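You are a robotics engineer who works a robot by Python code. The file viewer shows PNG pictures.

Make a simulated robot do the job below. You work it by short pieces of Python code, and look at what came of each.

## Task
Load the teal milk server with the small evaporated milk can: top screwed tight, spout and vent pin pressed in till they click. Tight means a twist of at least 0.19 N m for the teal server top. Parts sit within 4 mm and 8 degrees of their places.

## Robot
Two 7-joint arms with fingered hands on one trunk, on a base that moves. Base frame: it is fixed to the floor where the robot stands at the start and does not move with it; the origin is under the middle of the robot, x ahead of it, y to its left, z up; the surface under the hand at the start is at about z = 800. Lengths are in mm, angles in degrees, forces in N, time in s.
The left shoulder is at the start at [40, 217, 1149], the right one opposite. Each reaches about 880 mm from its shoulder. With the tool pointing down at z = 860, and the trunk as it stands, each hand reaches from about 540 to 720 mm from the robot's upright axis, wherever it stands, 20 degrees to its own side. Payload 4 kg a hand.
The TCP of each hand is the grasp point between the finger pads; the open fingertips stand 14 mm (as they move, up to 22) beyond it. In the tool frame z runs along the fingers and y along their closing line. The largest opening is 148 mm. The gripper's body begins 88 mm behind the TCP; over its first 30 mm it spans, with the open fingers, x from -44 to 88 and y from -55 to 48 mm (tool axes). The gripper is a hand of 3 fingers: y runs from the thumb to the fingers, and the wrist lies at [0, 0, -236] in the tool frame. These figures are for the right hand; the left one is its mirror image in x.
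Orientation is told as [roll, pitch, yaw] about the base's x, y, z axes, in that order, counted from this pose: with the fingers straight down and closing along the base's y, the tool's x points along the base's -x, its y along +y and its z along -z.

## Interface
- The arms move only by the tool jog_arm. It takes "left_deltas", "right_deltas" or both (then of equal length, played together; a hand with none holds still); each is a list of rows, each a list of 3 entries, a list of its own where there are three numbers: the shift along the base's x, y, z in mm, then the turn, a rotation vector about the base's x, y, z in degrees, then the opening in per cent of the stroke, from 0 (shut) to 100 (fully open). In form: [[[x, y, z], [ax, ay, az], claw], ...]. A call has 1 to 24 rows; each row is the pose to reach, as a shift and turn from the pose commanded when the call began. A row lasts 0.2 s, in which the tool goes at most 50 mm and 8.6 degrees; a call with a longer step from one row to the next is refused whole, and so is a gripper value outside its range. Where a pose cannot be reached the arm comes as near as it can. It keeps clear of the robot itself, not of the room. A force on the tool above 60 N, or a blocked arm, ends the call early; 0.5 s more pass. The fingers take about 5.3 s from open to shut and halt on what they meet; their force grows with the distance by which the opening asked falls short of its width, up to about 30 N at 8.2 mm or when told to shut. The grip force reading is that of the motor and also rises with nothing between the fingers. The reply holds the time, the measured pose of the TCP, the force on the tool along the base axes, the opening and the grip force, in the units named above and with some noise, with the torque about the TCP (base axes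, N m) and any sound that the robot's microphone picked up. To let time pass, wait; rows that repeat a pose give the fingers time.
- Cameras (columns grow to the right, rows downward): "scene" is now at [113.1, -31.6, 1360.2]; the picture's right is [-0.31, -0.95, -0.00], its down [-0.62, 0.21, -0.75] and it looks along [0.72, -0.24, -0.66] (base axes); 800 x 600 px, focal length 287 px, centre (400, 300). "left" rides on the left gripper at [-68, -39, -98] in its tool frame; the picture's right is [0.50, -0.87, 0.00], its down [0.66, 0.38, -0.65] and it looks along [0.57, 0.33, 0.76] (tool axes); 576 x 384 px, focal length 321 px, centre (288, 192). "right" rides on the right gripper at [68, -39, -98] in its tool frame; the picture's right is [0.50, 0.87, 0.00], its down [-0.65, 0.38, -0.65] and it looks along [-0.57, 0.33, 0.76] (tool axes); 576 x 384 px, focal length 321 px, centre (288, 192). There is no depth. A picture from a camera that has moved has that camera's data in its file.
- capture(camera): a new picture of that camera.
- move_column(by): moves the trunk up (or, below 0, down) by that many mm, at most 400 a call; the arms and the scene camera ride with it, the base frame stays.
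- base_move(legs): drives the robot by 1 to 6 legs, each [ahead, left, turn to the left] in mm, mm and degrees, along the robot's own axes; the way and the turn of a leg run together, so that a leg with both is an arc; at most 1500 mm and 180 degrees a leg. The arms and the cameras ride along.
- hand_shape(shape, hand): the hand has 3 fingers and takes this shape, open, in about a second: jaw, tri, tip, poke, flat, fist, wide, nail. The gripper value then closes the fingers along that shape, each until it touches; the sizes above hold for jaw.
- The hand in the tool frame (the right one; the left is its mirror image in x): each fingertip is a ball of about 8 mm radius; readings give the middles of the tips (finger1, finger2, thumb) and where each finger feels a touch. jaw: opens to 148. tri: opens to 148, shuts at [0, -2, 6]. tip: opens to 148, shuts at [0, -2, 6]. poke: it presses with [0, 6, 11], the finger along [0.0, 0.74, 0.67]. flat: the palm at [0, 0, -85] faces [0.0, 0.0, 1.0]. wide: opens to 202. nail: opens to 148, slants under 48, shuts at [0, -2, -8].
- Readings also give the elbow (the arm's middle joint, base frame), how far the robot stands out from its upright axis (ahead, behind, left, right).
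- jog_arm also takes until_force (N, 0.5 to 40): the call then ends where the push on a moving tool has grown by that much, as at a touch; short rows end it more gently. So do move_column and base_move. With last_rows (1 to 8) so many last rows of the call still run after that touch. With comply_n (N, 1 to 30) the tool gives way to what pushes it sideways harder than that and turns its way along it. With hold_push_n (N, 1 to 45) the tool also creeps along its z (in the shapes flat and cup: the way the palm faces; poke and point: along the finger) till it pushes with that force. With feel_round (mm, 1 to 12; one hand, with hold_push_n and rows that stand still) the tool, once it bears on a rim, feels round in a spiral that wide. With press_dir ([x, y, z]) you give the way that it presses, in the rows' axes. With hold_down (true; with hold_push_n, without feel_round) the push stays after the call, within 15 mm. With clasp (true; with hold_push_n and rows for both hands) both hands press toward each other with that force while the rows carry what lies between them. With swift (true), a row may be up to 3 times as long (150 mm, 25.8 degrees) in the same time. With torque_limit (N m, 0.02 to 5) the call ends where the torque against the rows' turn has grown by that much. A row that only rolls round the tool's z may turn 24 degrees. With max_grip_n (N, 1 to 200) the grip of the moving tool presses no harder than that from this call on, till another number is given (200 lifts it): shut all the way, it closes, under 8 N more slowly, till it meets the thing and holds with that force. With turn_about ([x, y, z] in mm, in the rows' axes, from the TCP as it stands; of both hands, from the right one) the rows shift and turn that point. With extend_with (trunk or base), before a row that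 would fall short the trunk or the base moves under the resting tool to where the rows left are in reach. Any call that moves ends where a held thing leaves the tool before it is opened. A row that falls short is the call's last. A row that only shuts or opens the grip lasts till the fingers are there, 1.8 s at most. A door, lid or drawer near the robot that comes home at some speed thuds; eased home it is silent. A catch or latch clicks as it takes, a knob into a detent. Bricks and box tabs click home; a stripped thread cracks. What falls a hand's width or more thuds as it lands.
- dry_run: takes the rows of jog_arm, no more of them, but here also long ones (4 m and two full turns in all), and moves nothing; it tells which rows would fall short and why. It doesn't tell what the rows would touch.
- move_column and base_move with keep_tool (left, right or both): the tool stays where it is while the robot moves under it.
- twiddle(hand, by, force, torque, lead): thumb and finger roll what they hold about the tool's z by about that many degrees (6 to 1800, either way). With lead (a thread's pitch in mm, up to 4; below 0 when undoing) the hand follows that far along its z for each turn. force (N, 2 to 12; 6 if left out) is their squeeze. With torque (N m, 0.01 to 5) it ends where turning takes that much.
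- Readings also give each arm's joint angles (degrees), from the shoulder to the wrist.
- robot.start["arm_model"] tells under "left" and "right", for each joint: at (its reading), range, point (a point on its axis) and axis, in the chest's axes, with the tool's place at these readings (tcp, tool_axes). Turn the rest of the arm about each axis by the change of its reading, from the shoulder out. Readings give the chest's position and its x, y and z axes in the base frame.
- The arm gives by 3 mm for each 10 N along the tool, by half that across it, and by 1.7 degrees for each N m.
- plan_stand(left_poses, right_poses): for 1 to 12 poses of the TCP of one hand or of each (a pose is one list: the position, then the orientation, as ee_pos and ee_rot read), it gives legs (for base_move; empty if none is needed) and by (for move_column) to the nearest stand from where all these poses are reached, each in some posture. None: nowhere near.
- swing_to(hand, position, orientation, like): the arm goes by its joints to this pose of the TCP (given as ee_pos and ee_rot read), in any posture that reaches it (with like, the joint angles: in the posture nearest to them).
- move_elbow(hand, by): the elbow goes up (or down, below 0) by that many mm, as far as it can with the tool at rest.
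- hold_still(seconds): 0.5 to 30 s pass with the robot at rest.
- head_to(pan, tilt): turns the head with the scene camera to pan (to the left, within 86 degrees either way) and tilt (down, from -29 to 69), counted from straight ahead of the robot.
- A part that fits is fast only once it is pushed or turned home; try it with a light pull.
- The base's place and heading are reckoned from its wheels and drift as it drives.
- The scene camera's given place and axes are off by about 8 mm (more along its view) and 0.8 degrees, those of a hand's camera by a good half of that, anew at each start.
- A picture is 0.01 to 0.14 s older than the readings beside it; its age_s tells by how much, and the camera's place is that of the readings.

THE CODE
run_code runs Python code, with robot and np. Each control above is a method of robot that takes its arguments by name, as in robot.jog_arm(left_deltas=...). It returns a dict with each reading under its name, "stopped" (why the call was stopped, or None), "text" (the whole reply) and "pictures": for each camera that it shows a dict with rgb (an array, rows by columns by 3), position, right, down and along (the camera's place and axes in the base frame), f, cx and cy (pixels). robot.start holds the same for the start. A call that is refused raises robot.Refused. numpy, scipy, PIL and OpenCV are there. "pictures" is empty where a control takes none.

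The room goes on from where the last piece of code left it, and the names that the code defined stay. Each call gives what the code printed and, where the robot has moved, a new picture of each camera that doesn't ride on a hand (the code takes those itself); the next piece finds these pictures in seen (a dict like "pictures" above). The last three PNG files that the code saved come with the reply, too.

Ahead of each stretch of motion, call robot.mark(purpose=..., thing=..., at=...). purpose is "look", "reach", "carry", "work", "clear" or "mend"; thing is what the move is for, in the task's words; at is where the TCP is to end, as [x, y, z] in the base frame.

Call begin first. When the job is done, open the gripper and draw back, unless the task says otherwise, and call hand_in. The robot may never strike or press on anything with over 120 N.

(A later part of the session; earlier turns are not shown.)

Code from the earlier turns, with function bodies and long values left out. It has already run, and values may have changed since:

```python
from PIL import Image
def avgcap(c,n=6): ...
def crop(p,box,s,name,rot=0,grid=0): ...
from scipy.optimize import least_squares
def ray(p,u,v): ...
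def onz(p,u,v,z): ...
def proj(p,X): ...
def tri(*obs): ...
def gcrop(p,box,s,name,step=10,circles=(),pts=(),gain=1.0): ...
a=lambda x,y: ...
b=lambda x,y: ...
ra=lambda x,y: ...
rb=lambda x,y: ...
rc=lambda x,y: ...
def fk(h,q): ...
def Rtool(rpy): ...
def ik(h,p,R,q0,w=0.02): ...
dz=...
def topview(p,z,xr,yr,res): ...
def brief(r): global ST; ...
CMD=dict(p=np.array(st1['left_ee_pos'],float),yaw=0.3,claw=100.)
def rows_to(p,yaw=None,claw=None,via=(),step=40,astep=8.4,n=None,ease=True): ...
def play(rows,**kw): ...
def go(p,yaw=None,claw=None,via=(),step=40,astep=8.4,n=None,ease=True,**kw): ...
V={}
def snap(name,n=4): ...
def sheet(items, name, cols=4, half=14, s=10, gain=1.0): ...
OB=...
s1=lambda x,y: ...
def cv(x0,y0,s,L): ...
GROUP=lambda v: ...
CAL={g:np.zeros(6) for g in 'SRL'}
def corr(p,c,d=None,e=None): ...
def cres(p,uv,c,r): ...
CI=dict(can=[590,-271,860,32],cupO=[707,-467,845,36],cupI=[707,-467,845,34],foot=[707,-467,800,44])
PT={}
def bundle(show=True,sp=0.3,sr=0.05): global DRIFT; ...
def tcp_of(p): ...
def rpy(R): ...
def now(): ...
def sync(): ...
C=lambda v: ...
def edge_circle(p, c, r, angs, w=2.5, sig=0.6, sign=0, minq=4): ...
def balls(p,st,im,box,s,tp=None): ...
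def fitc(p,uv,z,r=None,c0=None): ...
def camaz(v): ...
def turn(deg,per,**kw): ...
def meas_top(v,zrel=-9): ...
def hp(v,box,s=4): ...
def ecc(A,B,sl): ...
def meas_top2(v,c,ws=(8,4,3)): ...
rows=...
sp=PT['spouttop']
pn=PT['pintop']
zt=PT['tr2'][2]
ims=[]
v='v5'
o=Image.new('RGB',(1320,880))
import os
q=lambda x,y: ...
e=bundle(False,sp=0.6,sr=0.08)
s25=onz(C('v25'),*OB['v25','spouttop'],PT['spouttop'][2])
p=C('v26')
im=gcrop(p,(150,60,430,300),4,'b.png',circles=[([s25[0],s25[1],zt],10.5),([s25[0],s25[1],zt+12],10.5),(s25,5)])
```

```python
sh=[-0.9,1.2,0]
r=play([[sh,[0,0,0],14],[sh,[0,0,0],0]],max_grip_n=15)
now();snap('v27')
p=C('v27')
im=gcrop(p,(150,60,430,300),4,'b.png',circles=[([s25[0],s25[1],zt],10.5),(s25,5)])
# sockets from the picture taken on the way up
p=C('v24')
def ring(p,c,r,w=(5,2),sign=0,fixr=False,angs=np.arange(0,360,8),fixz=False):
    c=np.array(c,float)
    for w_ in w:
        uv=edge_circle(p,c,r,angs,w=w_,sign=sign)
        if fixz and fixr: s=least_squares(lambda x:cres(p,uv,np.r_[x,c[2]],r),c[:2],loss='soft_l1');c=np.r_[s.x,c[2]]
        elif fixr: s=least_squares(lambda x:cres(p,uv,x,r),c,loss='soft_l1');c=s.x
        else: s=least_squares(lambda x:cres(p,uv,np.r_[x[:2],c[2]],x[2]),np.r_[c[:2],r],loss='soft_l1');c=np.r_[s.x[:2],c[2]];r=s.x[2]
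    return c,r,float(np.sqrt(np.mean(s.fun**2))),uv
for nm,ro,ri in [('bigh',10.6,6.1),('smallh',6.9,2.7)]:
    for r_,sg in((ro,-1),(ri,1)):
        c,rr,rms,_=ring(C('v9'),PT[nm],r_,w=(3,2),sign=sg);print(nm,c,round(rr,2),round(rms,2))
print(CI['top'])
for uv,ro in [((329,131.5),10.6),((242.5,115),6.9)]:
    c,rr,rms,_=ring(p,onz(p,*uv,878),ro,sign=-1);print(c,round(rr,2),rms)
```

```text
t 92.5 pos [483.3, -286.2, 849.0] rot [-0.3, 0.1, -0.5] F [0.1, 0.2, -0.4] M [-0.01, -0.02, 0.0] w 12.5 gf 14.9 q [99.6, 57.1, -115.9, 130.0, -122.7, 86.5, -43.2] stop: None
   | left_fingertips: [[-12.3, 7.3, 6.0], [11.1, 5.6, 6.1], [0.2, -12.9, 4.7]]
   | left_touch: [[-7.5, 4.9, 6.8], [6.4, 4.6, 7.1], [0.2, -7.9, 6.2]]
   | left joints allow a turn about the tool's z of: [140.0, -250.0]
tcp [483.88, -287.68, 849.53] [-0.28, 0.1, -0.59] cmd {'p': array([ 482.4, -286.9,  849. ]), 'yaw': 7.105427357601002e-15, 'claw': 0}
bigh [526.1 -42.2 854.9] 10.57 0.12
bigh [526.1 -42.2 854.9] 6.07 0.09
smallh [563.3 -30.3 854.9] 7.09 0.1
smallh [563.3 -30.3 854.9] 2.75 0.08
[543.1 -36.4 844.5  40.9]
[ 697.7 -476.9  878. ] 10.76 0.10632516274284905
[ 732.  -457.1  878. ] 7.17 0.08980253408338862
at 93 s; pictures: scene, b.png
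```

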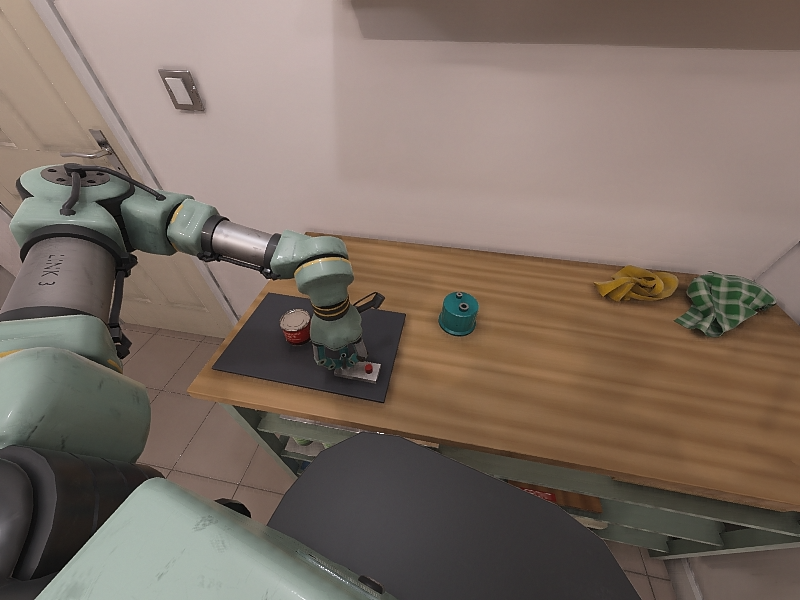

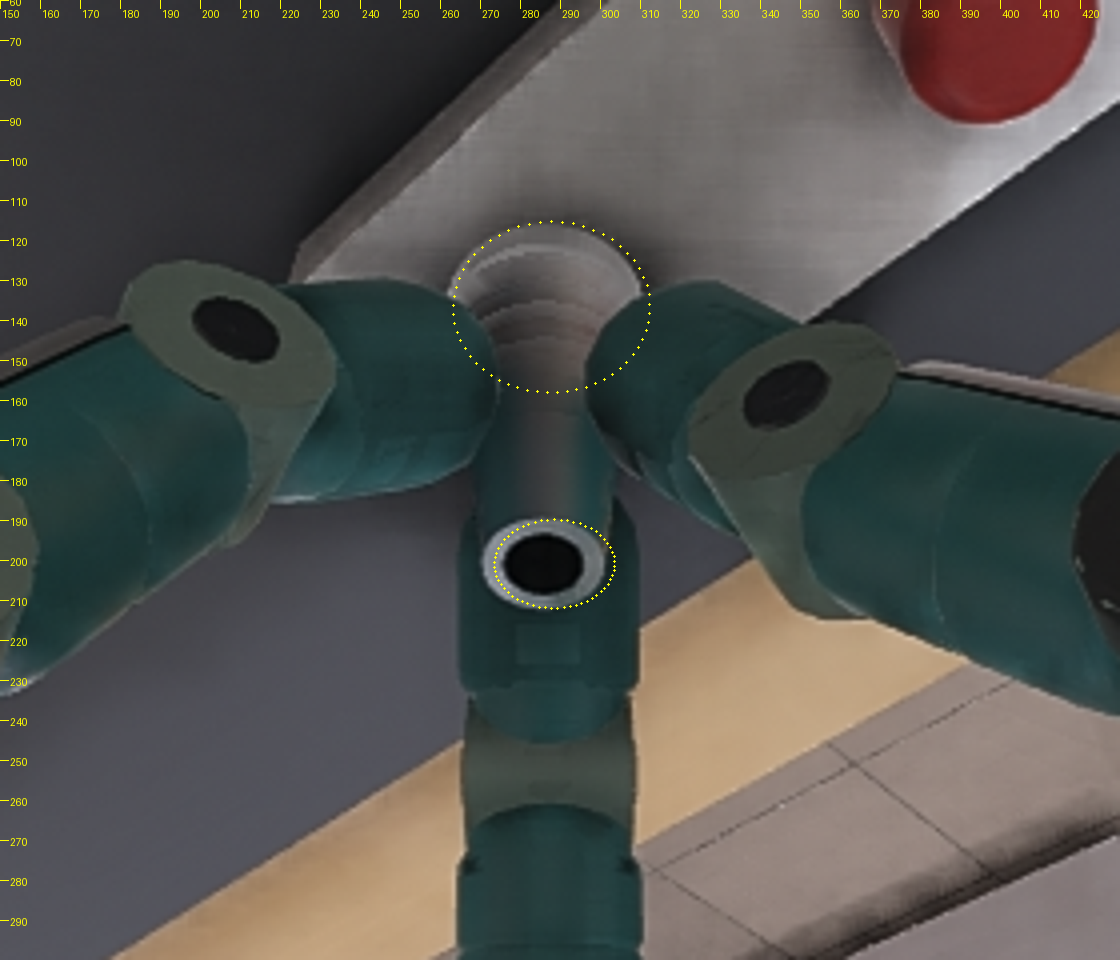

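```python
sync()
robot.mark(purpose='carry',thing='spout',at=[698.6,-477.7,906])
p0=CMD['p'].copy()
lift=[[[0,0,z],[0,0,0],0] for z in (3,8,14,22)]
CMD['p']=p0+[0,0,22]
rest=rows_to([698.0,-477.0,928],via=[p0+[0,0,110],[680,-462,960]],step=30)
CMD['p']=p0
rows=lift+[[[r_[0][0],r_[0][1],r_[0][2]+22],r_[1],0] for r_ in rest]
r=play(rows)
now();snap('v28');V['S14']=avgcap('scene');V['R14']=avgcap('right')
gcrop(C('v28'),(170,20,410,250),5,'b.png',gain=1.2);gcrop(C('S14'),(430,260,500,340),12,'c.png',gain=1.3)
u=proj(C('R14'),[700,-477,895]).astype(int);gcrop(C('R14'),(u[0]-40,u[1]-40,u[0]+40,u[1]+40),10,'a.png',gain=1.3)
```

```text
tcp [483.88, -287.68, 849.53] [-0.28, 0.1, -0.59] cmd {'p': array([ 482.4, -286.9,  849. ]), 'yaw': 7.105427357601002e-15, 'claw': 0}
t 96.7 pos [696.2, -476.7, 928.7] rot [-0.2, 0.1, -0.5] F [-0.2, -0.1, 0.2] M [0.03, -0.02, -0.01] w 12.4 gf 14.9 q [101.3, 14.6, -107.9, 72.0, -103.1, 94.7, -65.1] stop: None
   | left_fingertips: [[-12.3, 7.3, 6.0], [11.1, 5.6, 6.1], [0.2, -12.9, 4.7]]
   | left_touch: [[-7.6, 3.9, 6.3], [6.8, 3.2, 6.2], [0.0, -8.4, 6.3]]
   | left joints allow a turn about the tool's z of: [100.0, -260.0]
tcp [697.12, -477.02, 927.63] [-0.24, 0.17, -0.67] cmd {'p': array([ 698., -477.,  928.]), 'yaw': 7.105427357601002e-15, 'claw': 0}
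at 97 s; pictures: scene, b.png, c.png, a.png
```

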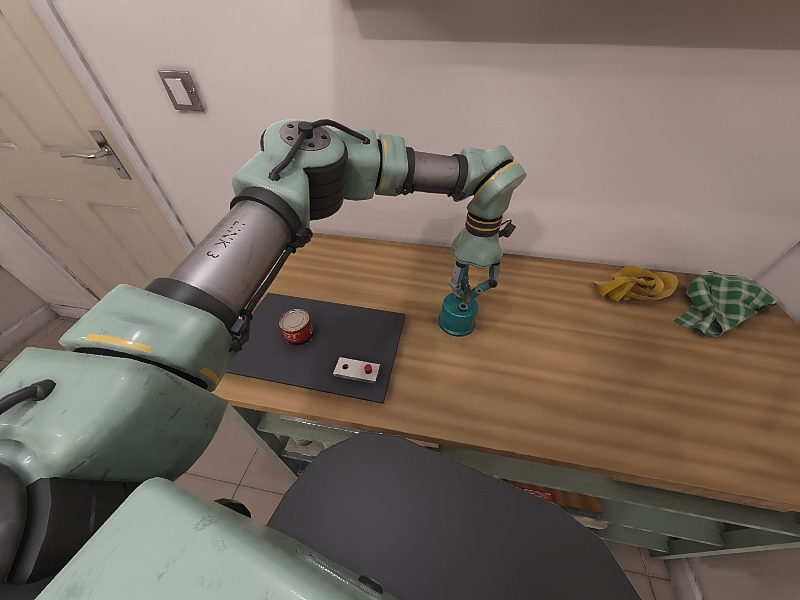

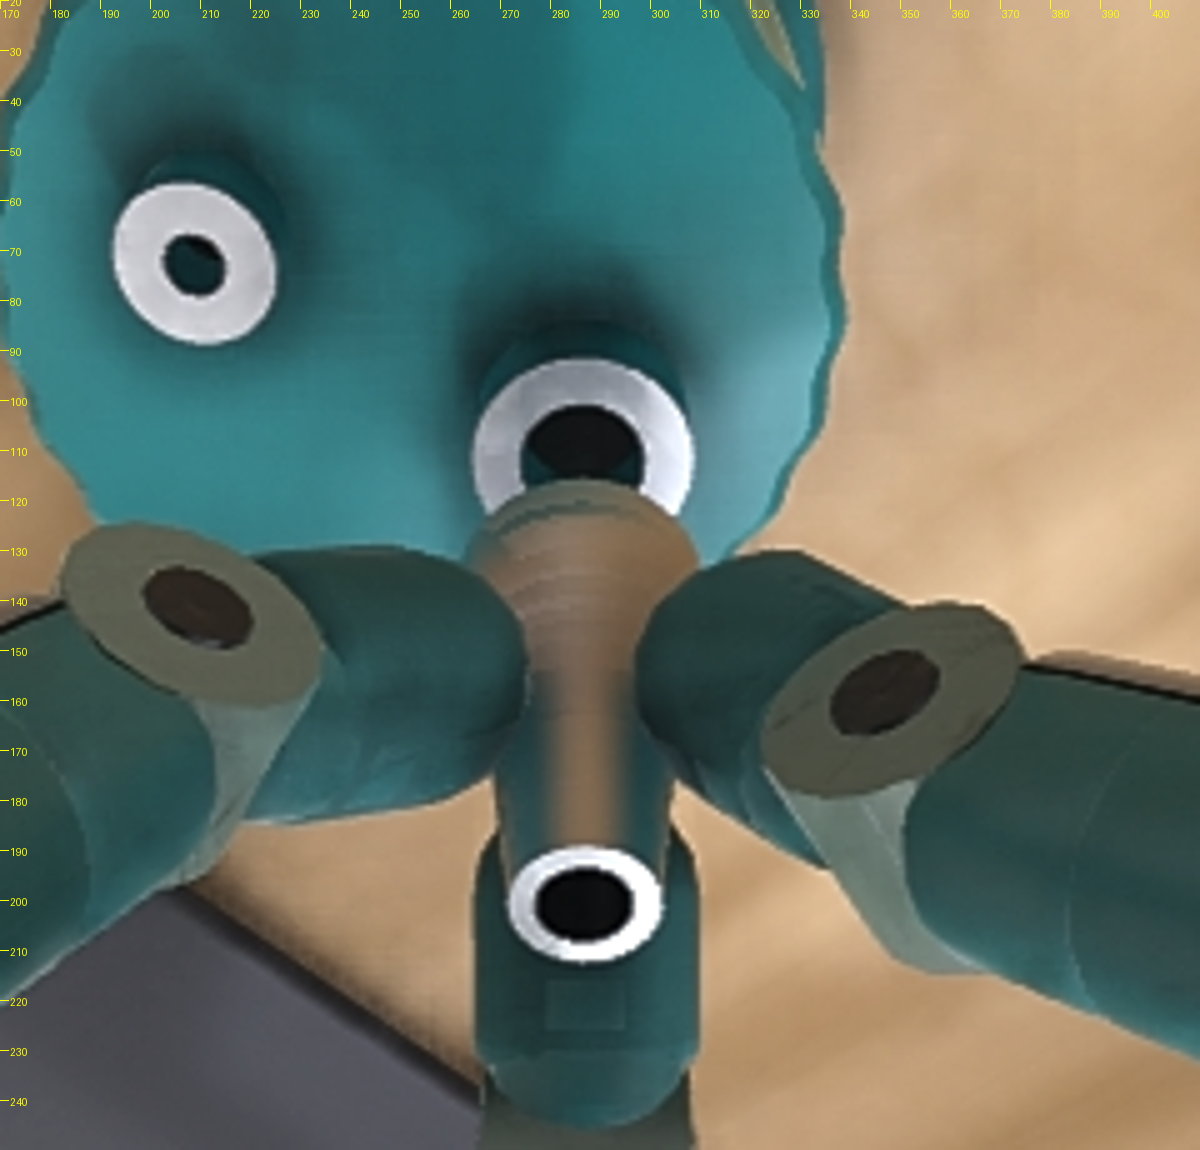

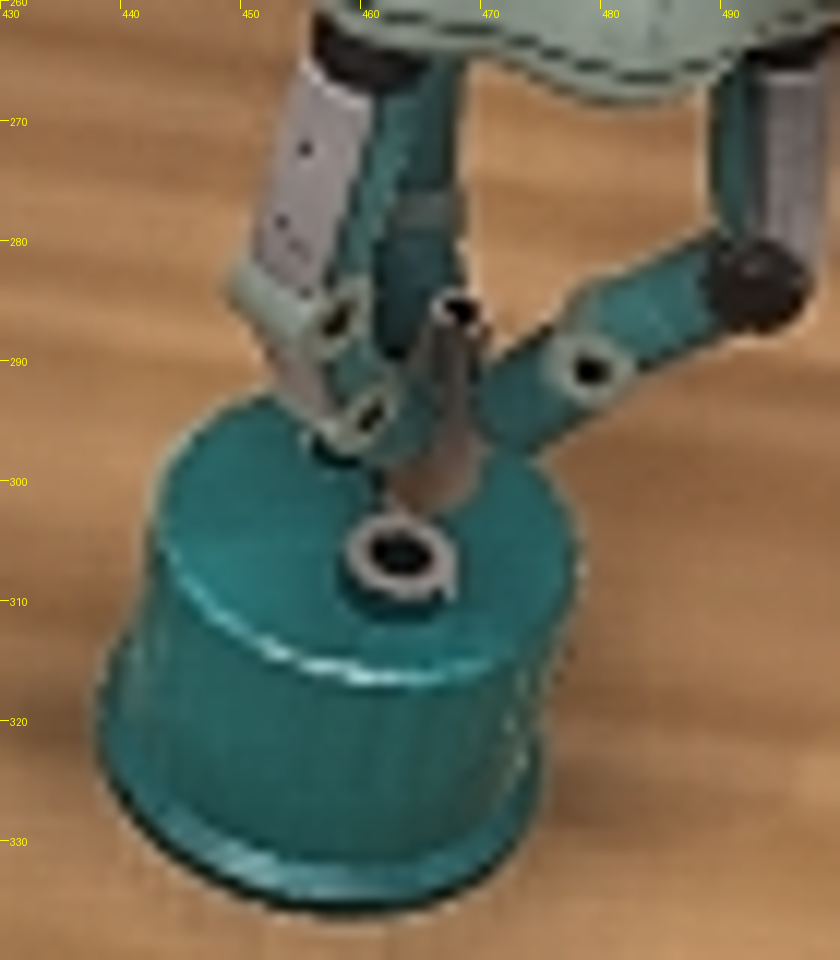

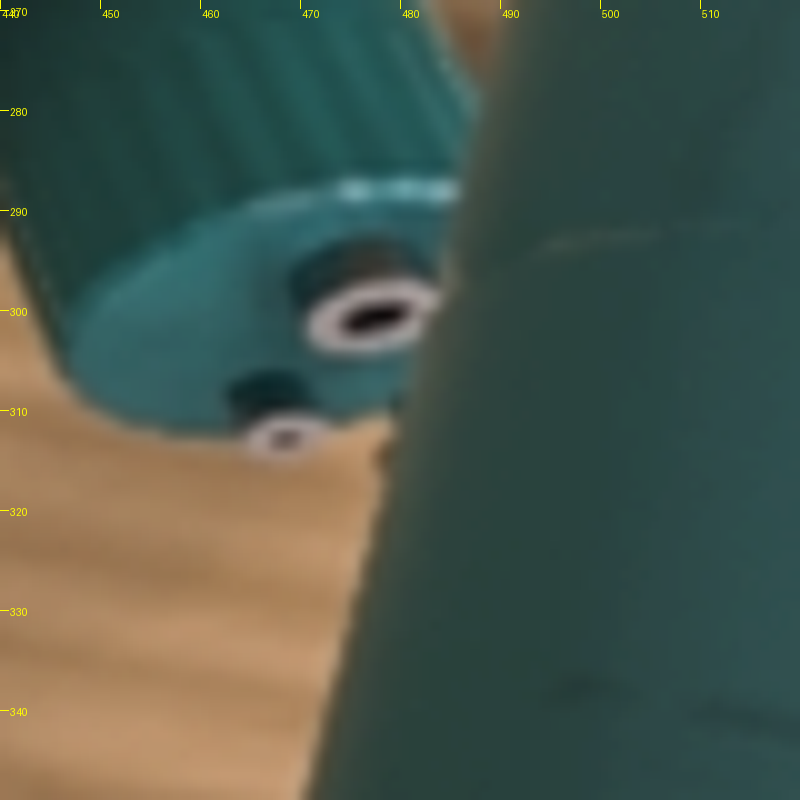

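```python
def sockets(v,ub,us,angs=np.arange(0,360,8),angs2=np.arange(0,360,8)):
    p=C(v)
    cb,_,_,o1=ring(p,onz(p,*ub,880),10.57,sign=-1,angs=angs,fixr=True,fixz=True);_,_,_,i1=ring(p,cb,6.07,w=(2,),sign=1,angs=angs,fixr=True,fixz=True)
    cs,_,_,o2=ring(p,onz(p,*us,880),7.09,sign=-1,angs=angs2,fixr=True,fixz=True);_,_,_,i2=ring(p,cs,2.75,w=(2,),sign=1,angs=angs2,fixr=True,fixz=True)
    def f(x):
        b_=np.r_[x[:2],x[4]];s_=np.r_[x[2:4],x[4]];d=x[5]
        return np.r_[cres(p,o1,b_,10.57+d),cres(p,i1,b_,6.07-d),cres(p,o2,s_,7.09+d),cres(p,i2,s_,2.75-d),(np.linalg.norm(b_-s_)-39.06)*20]
    s=least_squares(f,np.r_[cb[:2],cs[:2],880,0],loss='soft_l1');x=s.x
    print(v,np.round(x,2).tolist(),np.sqrt(np.mean(s.fun**2)).round(2));return np.r_[x[:2],x[4]],np.r_[x[2:4],x[4]]
sockets('v24',(329,131.5),(242.5,115))
B28,S28=sockets('v28',(286.6,112.5),(209,72.8),angs=np.arange(-30-105,-30+106,7))
for v in ['v26','v27','v28']:
    p=C(v);t,R=tcp_of(V[v]);dz=863.8-t[2] if v!='v28' else dz
    c,rr,rms,_=ring(p,t+[0,0,dz],3.2,w=(6,2),sign=1,fixr=True,fixz=True);c,rr,rms,_=ring(p,c,3.2,w=(2,),sign=1)
    c2,r2,rms2,_=ring(p,t+[0,0,dz-40],10.5,w=(3.5,1.5),angs=np.arange(-30-55,-30+56,5),fixr=True,fixz=True)
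    print(v,c-t,round(rr,2),round(rms,2),c2-t,round(rms2,2))
tip=c2+(c2-c)*0.3;print('tip',tip,'shift',B28-tip)
gcrop(p,(240,80,340,220),8,'b.png',circles=[(c,3.2),(c2,10.5),(B28,10.57),(B28,6.07)],gain=1.3)
```

```text
v24 [698.58, -477.38, 732.43, -457.88, 879.62, 0.03] 0.13
v28 [696.98, -477.13, 730.87, -457.69, 879.42, 0.01] 0.11
v26 [-0.8  1.1 14.9] 3.35 0.11 [ -0.8   1.1 -25.1] 0.17
v27 [-0.1  0.3 14.3] 3.4 0.13 [ -0.4   0.3 -25.7] 0.1
v28 [-0.2 -0.  14.3] 3.38 0.15 [ -0.4   0.2 -25.7] 0.16
tip [ 696.7 -476.7  889.9] shift [  0.3  -0.4 -10.5]
at 97 s; pictures: b.png
```

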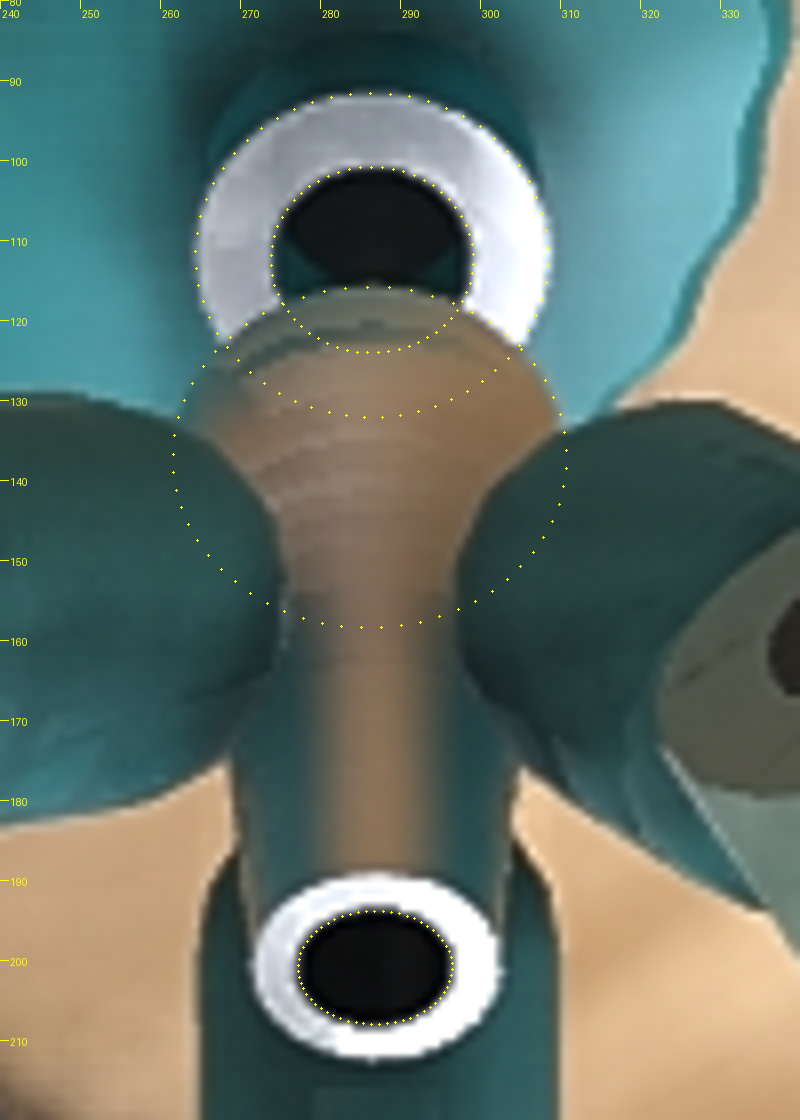

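```python
sync()
rows=[[[0.3,-0.4,-z],[0,0,0],0] for z in (4,8,11,13,15,17,19,21,22.5,24)]
r=play(rows,until_force=4)
now();snap('v29')
def spout_state(v):
    p=C(v);t,R=tcp_of(V[v])
    cs,_,rms,_=ring(p,S28,7.09,w=(9,4,2),sign=-1,fixr=True,fixz=True)
    Bx=cs+B28-S28
    c,_,rms1,_=ring(p,t+[0,0,14.3],3.38,w=(7,3,2),sign=1,fixr=True,fixz=True)
    c2,r2,rms2,_=ring(p,t+[0,0,-25.7],10.5,w=(3.5,1.5),angs=np.arange(-30-55,-30+56,5),fixr=True,fixz=True)
    print(v,'small',cs,'big',Bx,'top-t',c-t,'collar-t',c2-t,'collar-big',c2-Bx,np.round([rms,rms1,rms2],2).tolist())
    gcrop(p,(170,40,370,230),5,'b.png',circles=[(c,3.38),(c2,10.5),(Bx,10.57),(cs,7.09)],gain=1.2)
spout_state('v29')
gcrop(avgcap('scene'),(430,260,500,340),12,'c.png',gain=1.3)
```

```text
tcp [697.12, -477.02, 927.63] [-0.24, 0.17, -0.67] cmd {'p': array([ 698., -477.,  928.]), 'yaw': 7.105427357601002e-15, 'claw': 0}
t 98.9 pos [697.1, -476.7, 906.4] rot [-0.3, 0.1, -0.5] F [0.3, -0.2, 2.7] M [-0.03, 0.0, -0.02] w 12.4 gf 15.2 q [99.1, 14.6, -108.2, 72.1, -104.0, 92.6, -63.8] stop: None
   | left_fingertips: [[-11.5, 6.5, 4.6], [11.1, 5.6, 6.1], [0.2, -12.9, 4.7]]
   | left_touch: [[-6.8, 3.3, 5.3], [6.6, 3.7, 7.1], [-0.8, -8.8, 5.3]]
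   | left joints allow a turn about the tool's z of: [100.0, -260.0]
tcp [697.95, -477.31, 905.56] [-0.34, -0.01, -0.56] cmd {'p': array([ 697.4, -477.4,  903.6]), 'yaw': 7.105427357601002e-15, 'claw': 0}
v29 small [ 731.9 -458.3  879.4] big [ 698.  -477.8  879.4] top-t [-0.4  0.2 14.3] collar-t [ -0.3  -0.1 -25.7] collar-big [-0.4  0.4  0.4] [0.18, 0.11, 0.28]
at 99 s; pictures: scene, b.png, c.png
```

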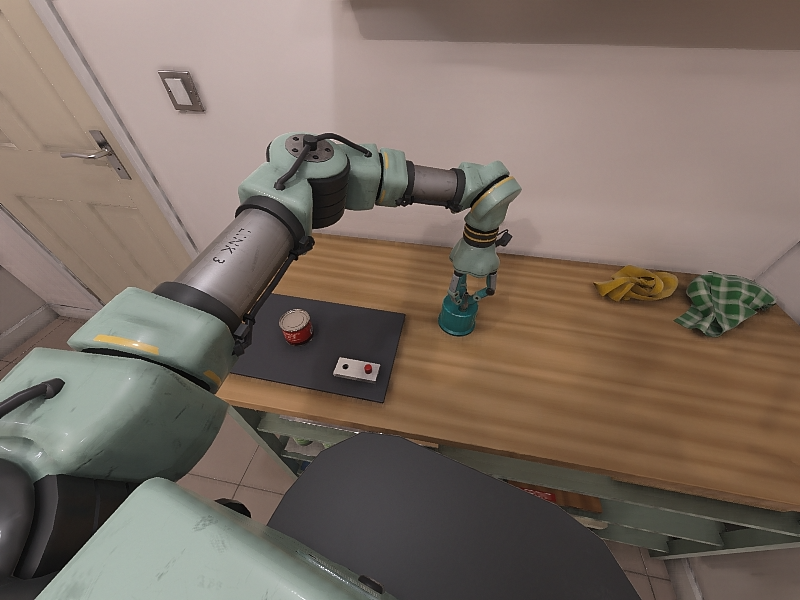

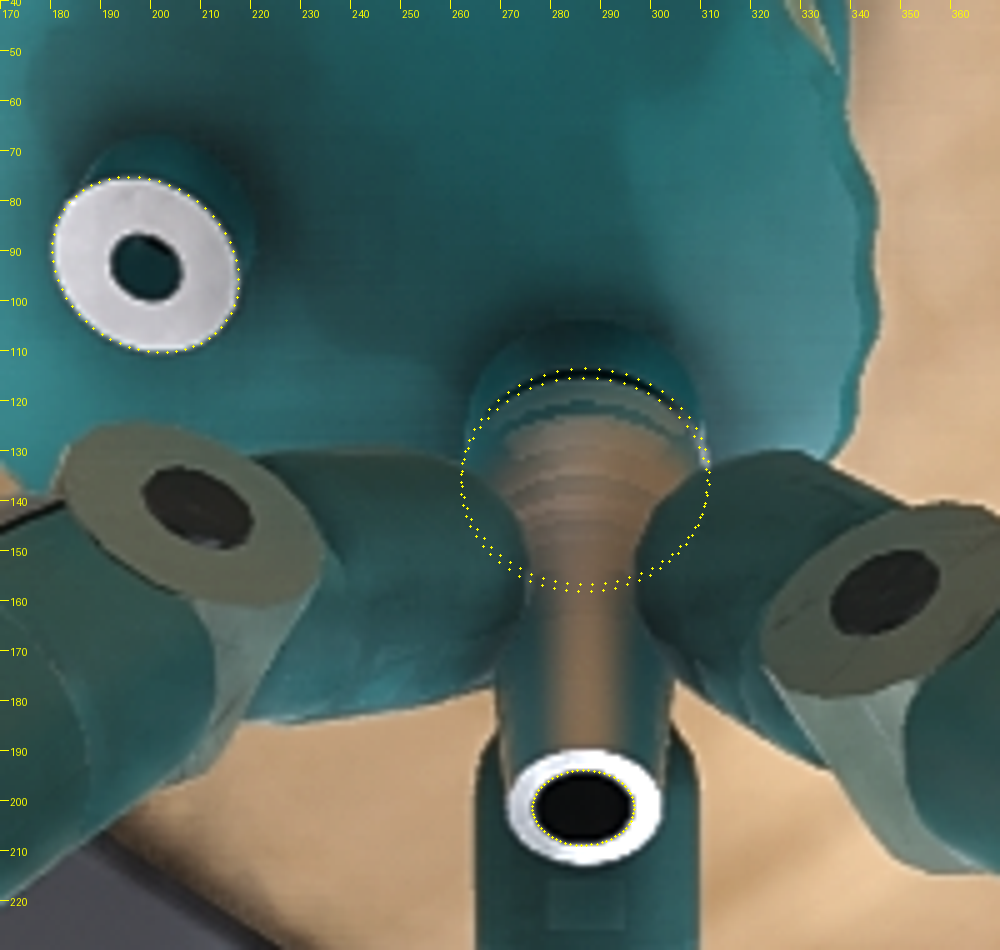

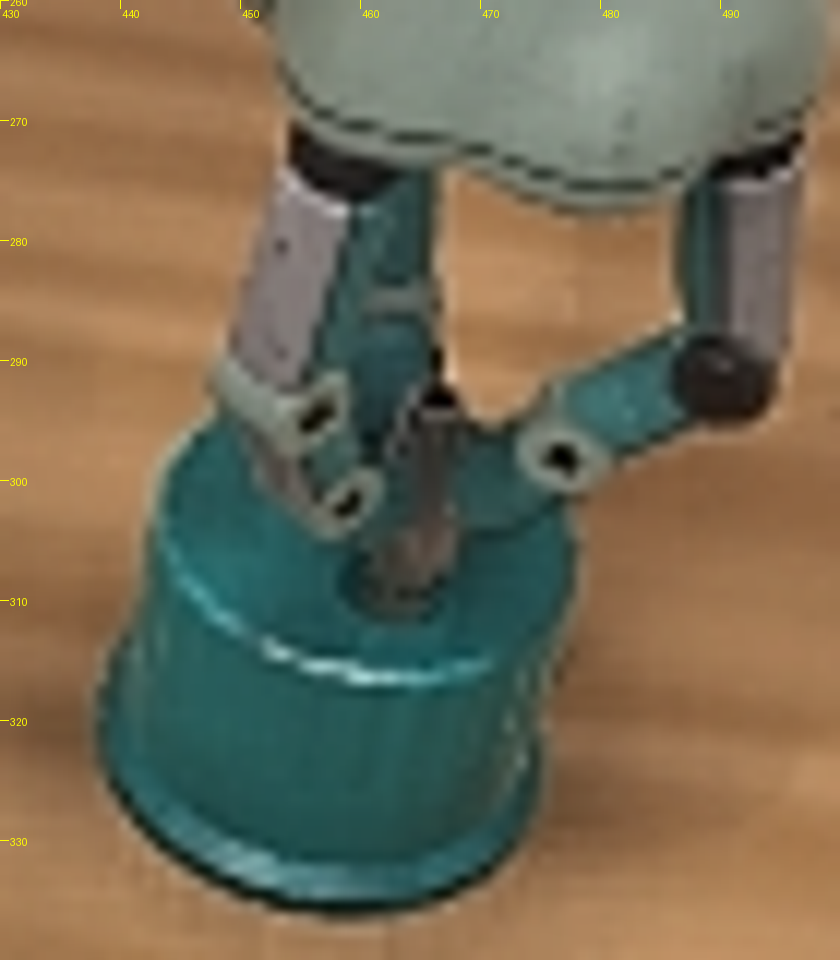

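```python
robot.mark(purpose='work',thing='spout',at=[698,-477.5,903])
rows=[[[0,0,0],[0,0,0],0]]*5
r=play(rows,hold_push_n=20,max_grip_n=28)
now();snap('v30');spout_state('v30')
```

```text
t 100.1 pos [698.1, -476.8, 903.7] rot [-0.5, -0.2, -0.6] F [-0.6, 0.4, 19.7] M [0.0, 0.06, -0.05] w 13.2 gf 27.8 q [98.7, 14.5, -108.1, 71.8, -104.2, 92.0, -63.7] stop: None
   | left_mean force: [-0.39, -0.07, 13.63]
   | left_fingertips: [[-10.2, 7.2, 4.6], [10.5, 5.5, 4.7], [0.2, -12.9, 4.7]]
   | left_touch: [[-6.5, 3.4, 6.9], [7.0, 4.5, 5.9], [-0.2, -7.6, 6.0]]
   | left joints allow a turn about the tool's z of: [110.0, -260.0]
   | heard: snap
tcp [697.6, -478.95, 903.89] [-0.54, -0.38, -0.75] cmd {'p': array([ 698.1, -476.8,  903.7]), 'yaw': -0.5999999999999872, 'claw': 0}
v30 small [ 731.5 -459.2  879.4] big [ 697.6 -478.6  879.4] top-t [-1.3  1.  14.3] collar-t [ -0.8   0.4 -25.7] collar-big [-0.8  0.1 -1.2] [0.11, 0.13, 0.42]
at 100 s; pictures: scene, b.png
```

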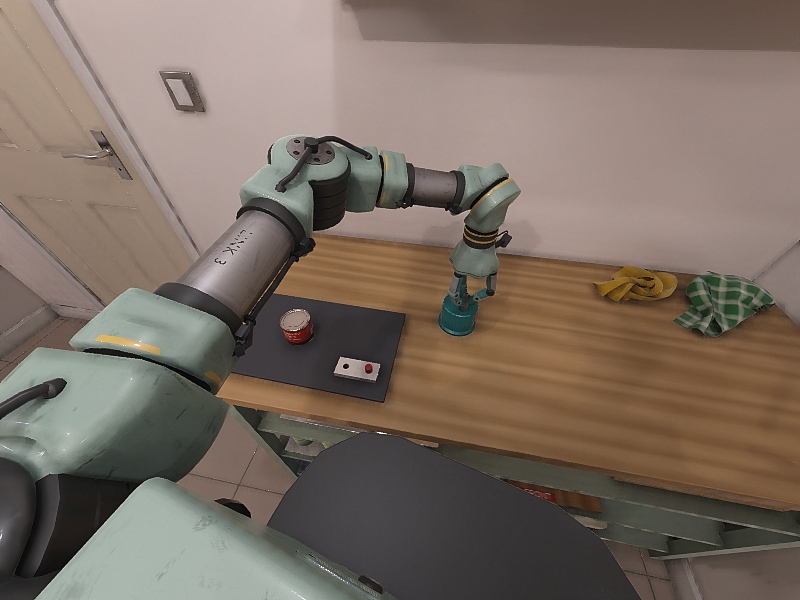

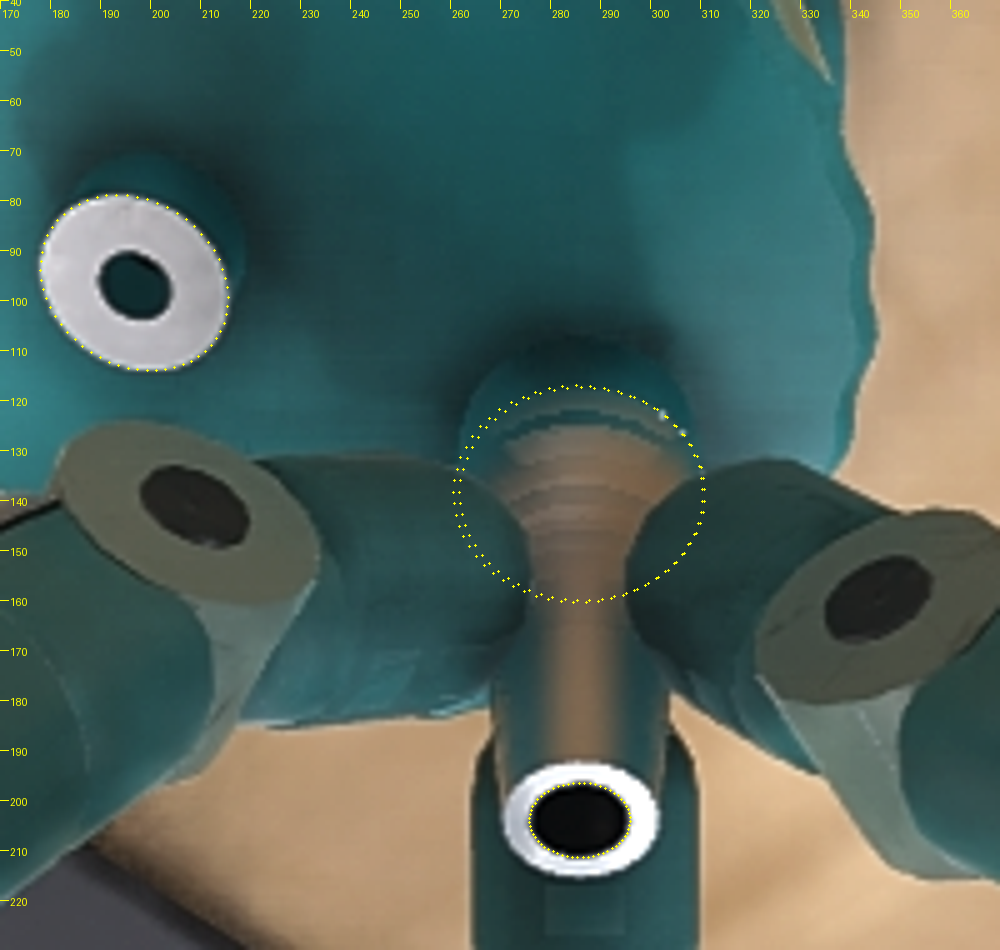

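```python
sync()
robot.mark(purpose='work',thing='spout',at=[698,-478,905])
r=play([[[0,0,z],[0,0,0],0] for z in (3,6,7.5,7.5,7.5)])
now()
```

```text
tcp [697.6, -478.95, 903.89] [-0.54, -0.38, -0.75] cmd {'p': array([ 698.1, -476.8,  903.7]), 'yaw': -0.5999999999999872, 'claw': 0}
t 101.2 pos [697.0, -476.0, 904.0] rot [-0.4, 0.0, -0.7] F [1.0, -1.9, 5.3] M [-0.05, -0.02, -0.05] w 13.1 gf 28.1 q [99.0, 14.7, -108.1, 72.3, -104.1, 92.3, -63.7] stop: None
   | left_mean force: [0.28, -2.25, 6.3]
   | left_fingertips: [[-10.6, 5.5, 4.4], [9.4, 5.8, 5.8], [0.2, -12.9, 4.7]]
   | left_touch: [[-7.5, 3.7, 5.5], [7.5, 2.6, 6.5], [0.1, -7.1, 5.2]]
   | left joints allow a turn about the tool's z of: [100.0, -260.0]
tcp [698.66, -478.09, 904.49] [-0.42, -0.02, -0.7] cmd {'p': array([ 697.6, -479. ,  911.4]), 'yaw': -0.5999999999999872, 'claw': 0}
at 101 s; pictures: scene
```

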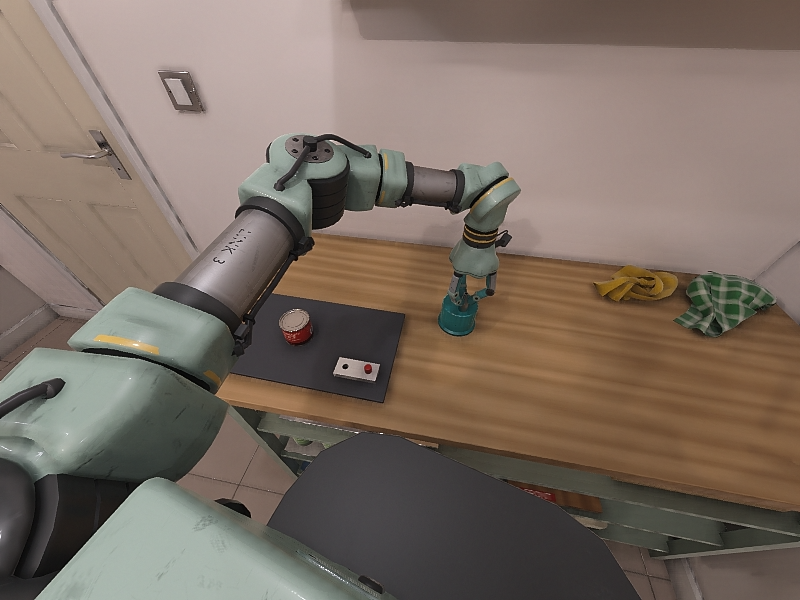

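```python
sync()
r=play([[[0,-0.7,z],[0,0,0],0] for z in (2.5,4,4,4,4)])
now();snap('v31');spout_state('v31')
```

```text
tcp [698.66, -478.09, 904.49] [-0.42, -0.02, -0.7] cmd {'p': array([ 697.6, -479. ,  911.4]), 'yaw': -0.5999999999999872, 'claw': 0}
t 102.3 pos [697.0, -475.9, 904.4] rot [-0.1, 0.1, -0.6] F [0.6, 0.2, -1.3] M [0.01, 0.03, -0.03] w 12.9 gf 28.0 q [99.1, 14.5, -108.2, 72.1, -104.0, 92.5, -63.8] stop: None
   | left_mean force: [0.6, -0.48, -0.24]
   | left_fingertips: [[-11.2, 7.5, 5.5], [9.4, 5.8, 5.8], [0.2, -12.9, 4.7]]
   | left_touch: [[-7.0, 3.9, 5.5], [6.8, 4.2, 5.2], [-0.4, -7.4, 5.7]]
   | left joints allow a turn about the tool's z of: [100.0, -260.0]
tcp [697.84, -476.92, 904.77] [-0.3, 0.06, -0.58] cmd {'p': array([ 698.7, -478.8,  908.5]), 'yaw': -0.5999999999999872, 'claw': 0}
v31 small [ 731.5 -457.1  879.4] big [ 697.6 -476.5  879.4] top-t [-0.6  0.6 14.3] collar-t [ -0.3   0.3 -25.7] collar-big [-0.1 -0.1 -0.3] [0.1, 0.1, 0.22]
at 102 s; pictures: scene, b.png
```

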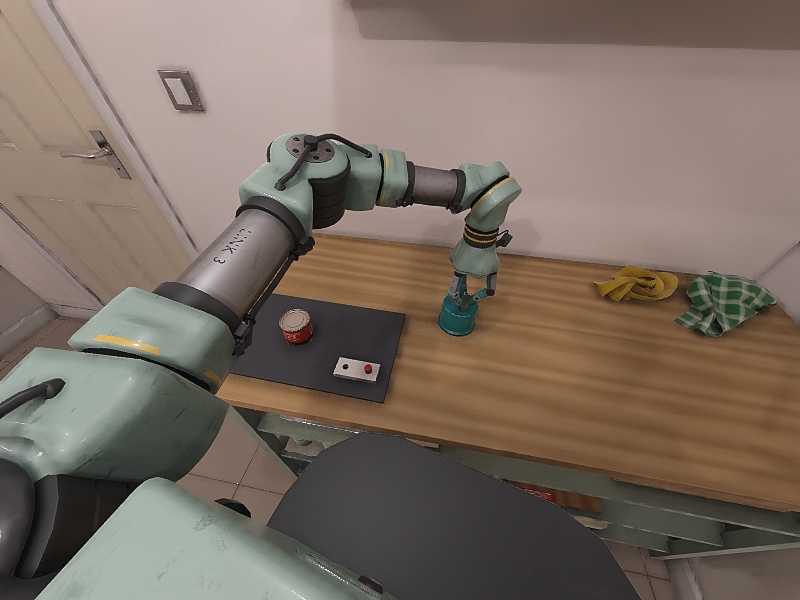

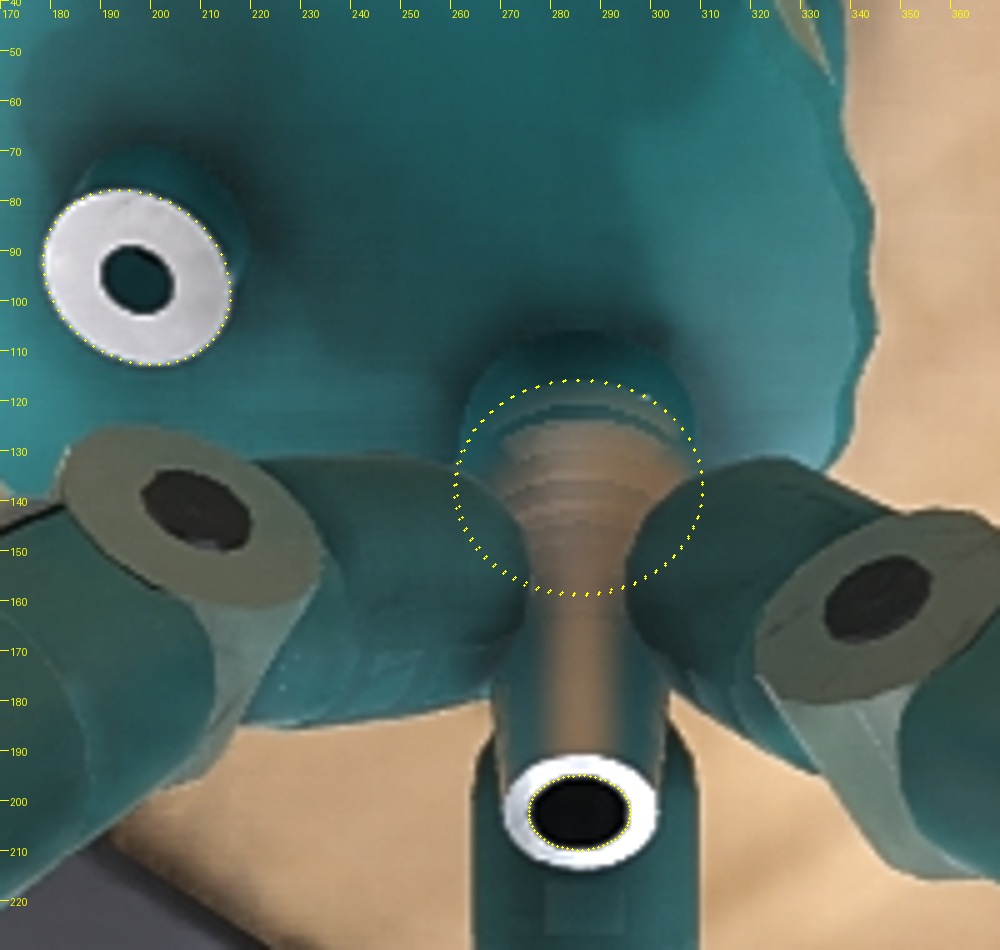

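```python
sync()
r=play([[[0,0,z],[0,0,0],0] for z in (1.2,1.2,1.2)])
now();snap('v32');spout_state('v32')
```

```text
tcp [697.84, -476.92, 904.77] [-0.3, 0.06, -0.58] cmd {'p': array([ 698.7, -478.8,  908.5]), 'yaw': -0.5999999999999872, 'claw': 0}
t 103.0 pos [698.0, -476.6, 904.4] rot [-0.2, 0.1, -0.6] F [0.9, 0.0, -3.4] M [-0.05, -0.01, -0.03] w 12.9 gf 27.9 q [99.1, 14.6, -108.2, 72.3, -104.0, 92.5, -63.7] stop: None
   | left_mean force: [-0.08, -0.28, -2.79]
   | left_fingertips: [[-11.2, 7.5, 5.5], [11.1, 6.0, 5.1], [0.2, -12.9, 4.7]]
   | left_touch: [[-6.8, 4.2, 5.2], [7.0, 3.8, 6.3], [-0.1, -8.1, 6.2]]
   | left joints allow a turn about the tool's z of: [100.0, -260.0]
tcp [697.62, -476.72, 905.29] [-0.31, 0.08, -0.6] cmd {'p': array([ 697.8, -476.9,  906. ]), 'yaw': -0.5999999999999872, 'claw': 0}
v32 small [ 731.  -456.7  879.4] big [ 697.2 -476.1  879.4] top-t [-0.5  0.6 14.3] collar-t [ -0.4   0.3 -25.7] collar-big [ 0.  -0.3  0.2] [0.11, 0.12, 0.23]
at 103 s; pictures: scene, b.png
```

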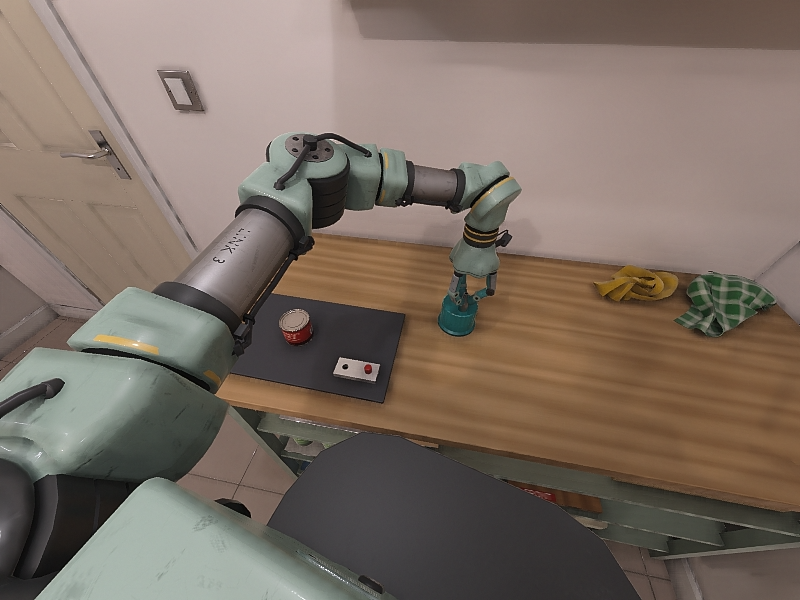

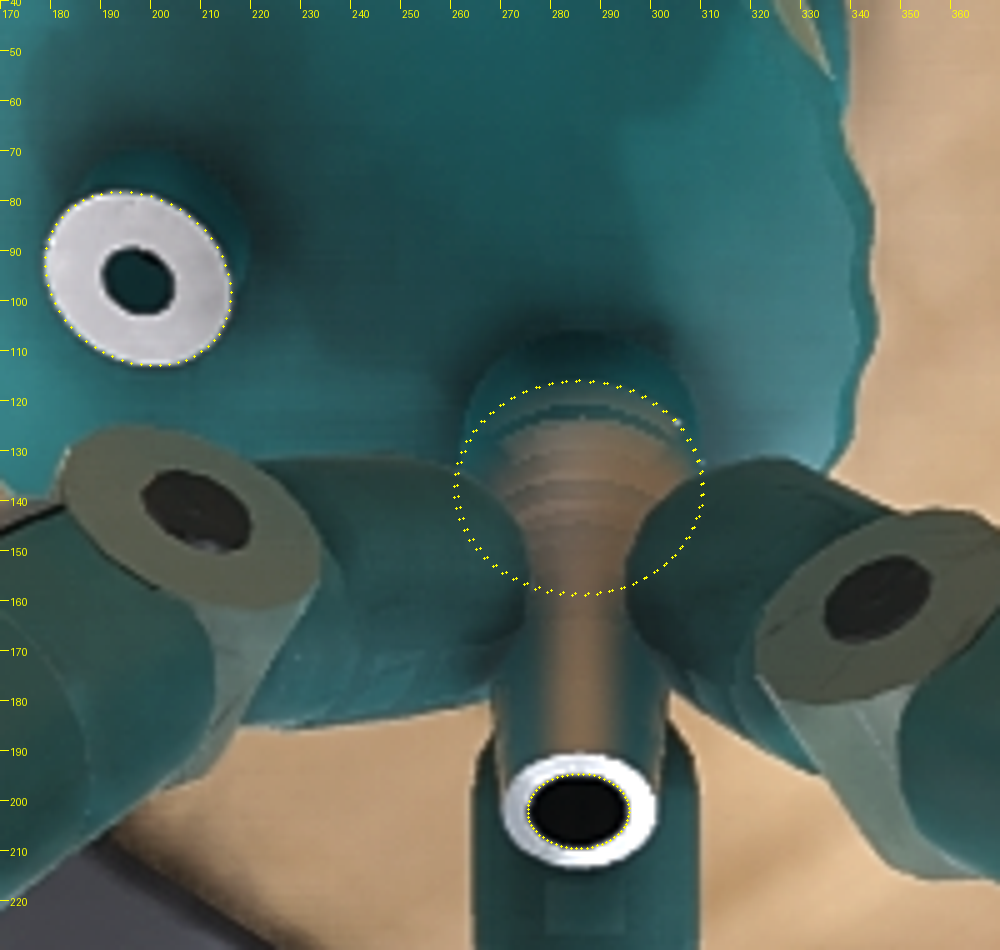

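```python
sync()
robot.mark(purpose='clear',thing='spout',at=[697.6,-476.7,942])
r=play([[[0,0,-1.5],[0,0,0],16],[[0,0,-1.5],[0,0,0],21]]+[[[0,0,z],[0,0,0],21] for z in (6,20,37)])
sync();snap('v33')
robot.mark(purpose='reach',thing='vent pin',at=[493.8,-337.2,838])
r=go([494.5,-337,860],via=[[670,-458,975],[494.5,-337,940]],step=32)
now();snap('v34')
p=C('v34');pn=PT['pintop']
gcrop(p,(170,20,410,250),5,'b.png',circles=[(pn,8),([pn[0],pn[1],823.8],8)],pts=[PT[k] for k in ['tr1','tr2','tr3','tr4']],gain=1.2)
gcrop(C('v33'),(170,20,410,250),4,'a.png',gain=1.2)
```

```text
tcp [697.62, -476.72, 905.29] [-0.31, 0.08, -0.6] cmd {'p': array([ 697.8, -476.9,  906. ]), 'yaw': -0.5999999999999872, 'claw': 0}
t 105.2 pos [696.6, -474.7, 943.1] rot [-0.1, 0.1, -0.6] F [0.1, 0.6, -0.7] M [0.02, 0.02, 0.03] w 32.7 gf 0.1 q [102.8, 14.6, -107.9, 71.8, -102.3, 95.9, -66.0] stop: None
   | left_fingertips: [[-20.6, 12.2, 6.6], [20.4, 11.4, 4.9], [-0.3, -24.2, 5.6]]
   | left joints allow a turn about the tool's z of: [100.0, -260.0]
tcp [698.51, -476.97, 942.91] [-0.28, 0.09, -0.61] cmd {'p': array([ 697.6, -476.7,  942.3]), 'yaw': -0.5999999999999872, 'claw': 21}
t 107.8 pos [491.1, -336.8, 857.9] rot [-0.2, 0.1, -0.6] F [0.0, 0.0, 0.0] M [0.04, -0.02, -0.02] w 32.7 gf 0.1 q [99.1, 48.3, -113.5, 129.2, -121.3, 86.7, -35.5] stop: None
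   | left_fingertips: [[-20.6, 12.2, 6.6], [20.4, 11.4, 4.9], [-0.3, -24.2, 5.6]]
   | left joints allow a turn about the tool's z of: [150.0, -250.0]
tcp [492.94, -338.19, 858.35] [-0.33, 0.06, -0.57] cmd {'p': array([ 494.5, -337. ,  860. ]), 'yaw': -0.5999999999999872, 'claw': 21.0}
at 108 s; pictures: scene, b.png, a.png
```

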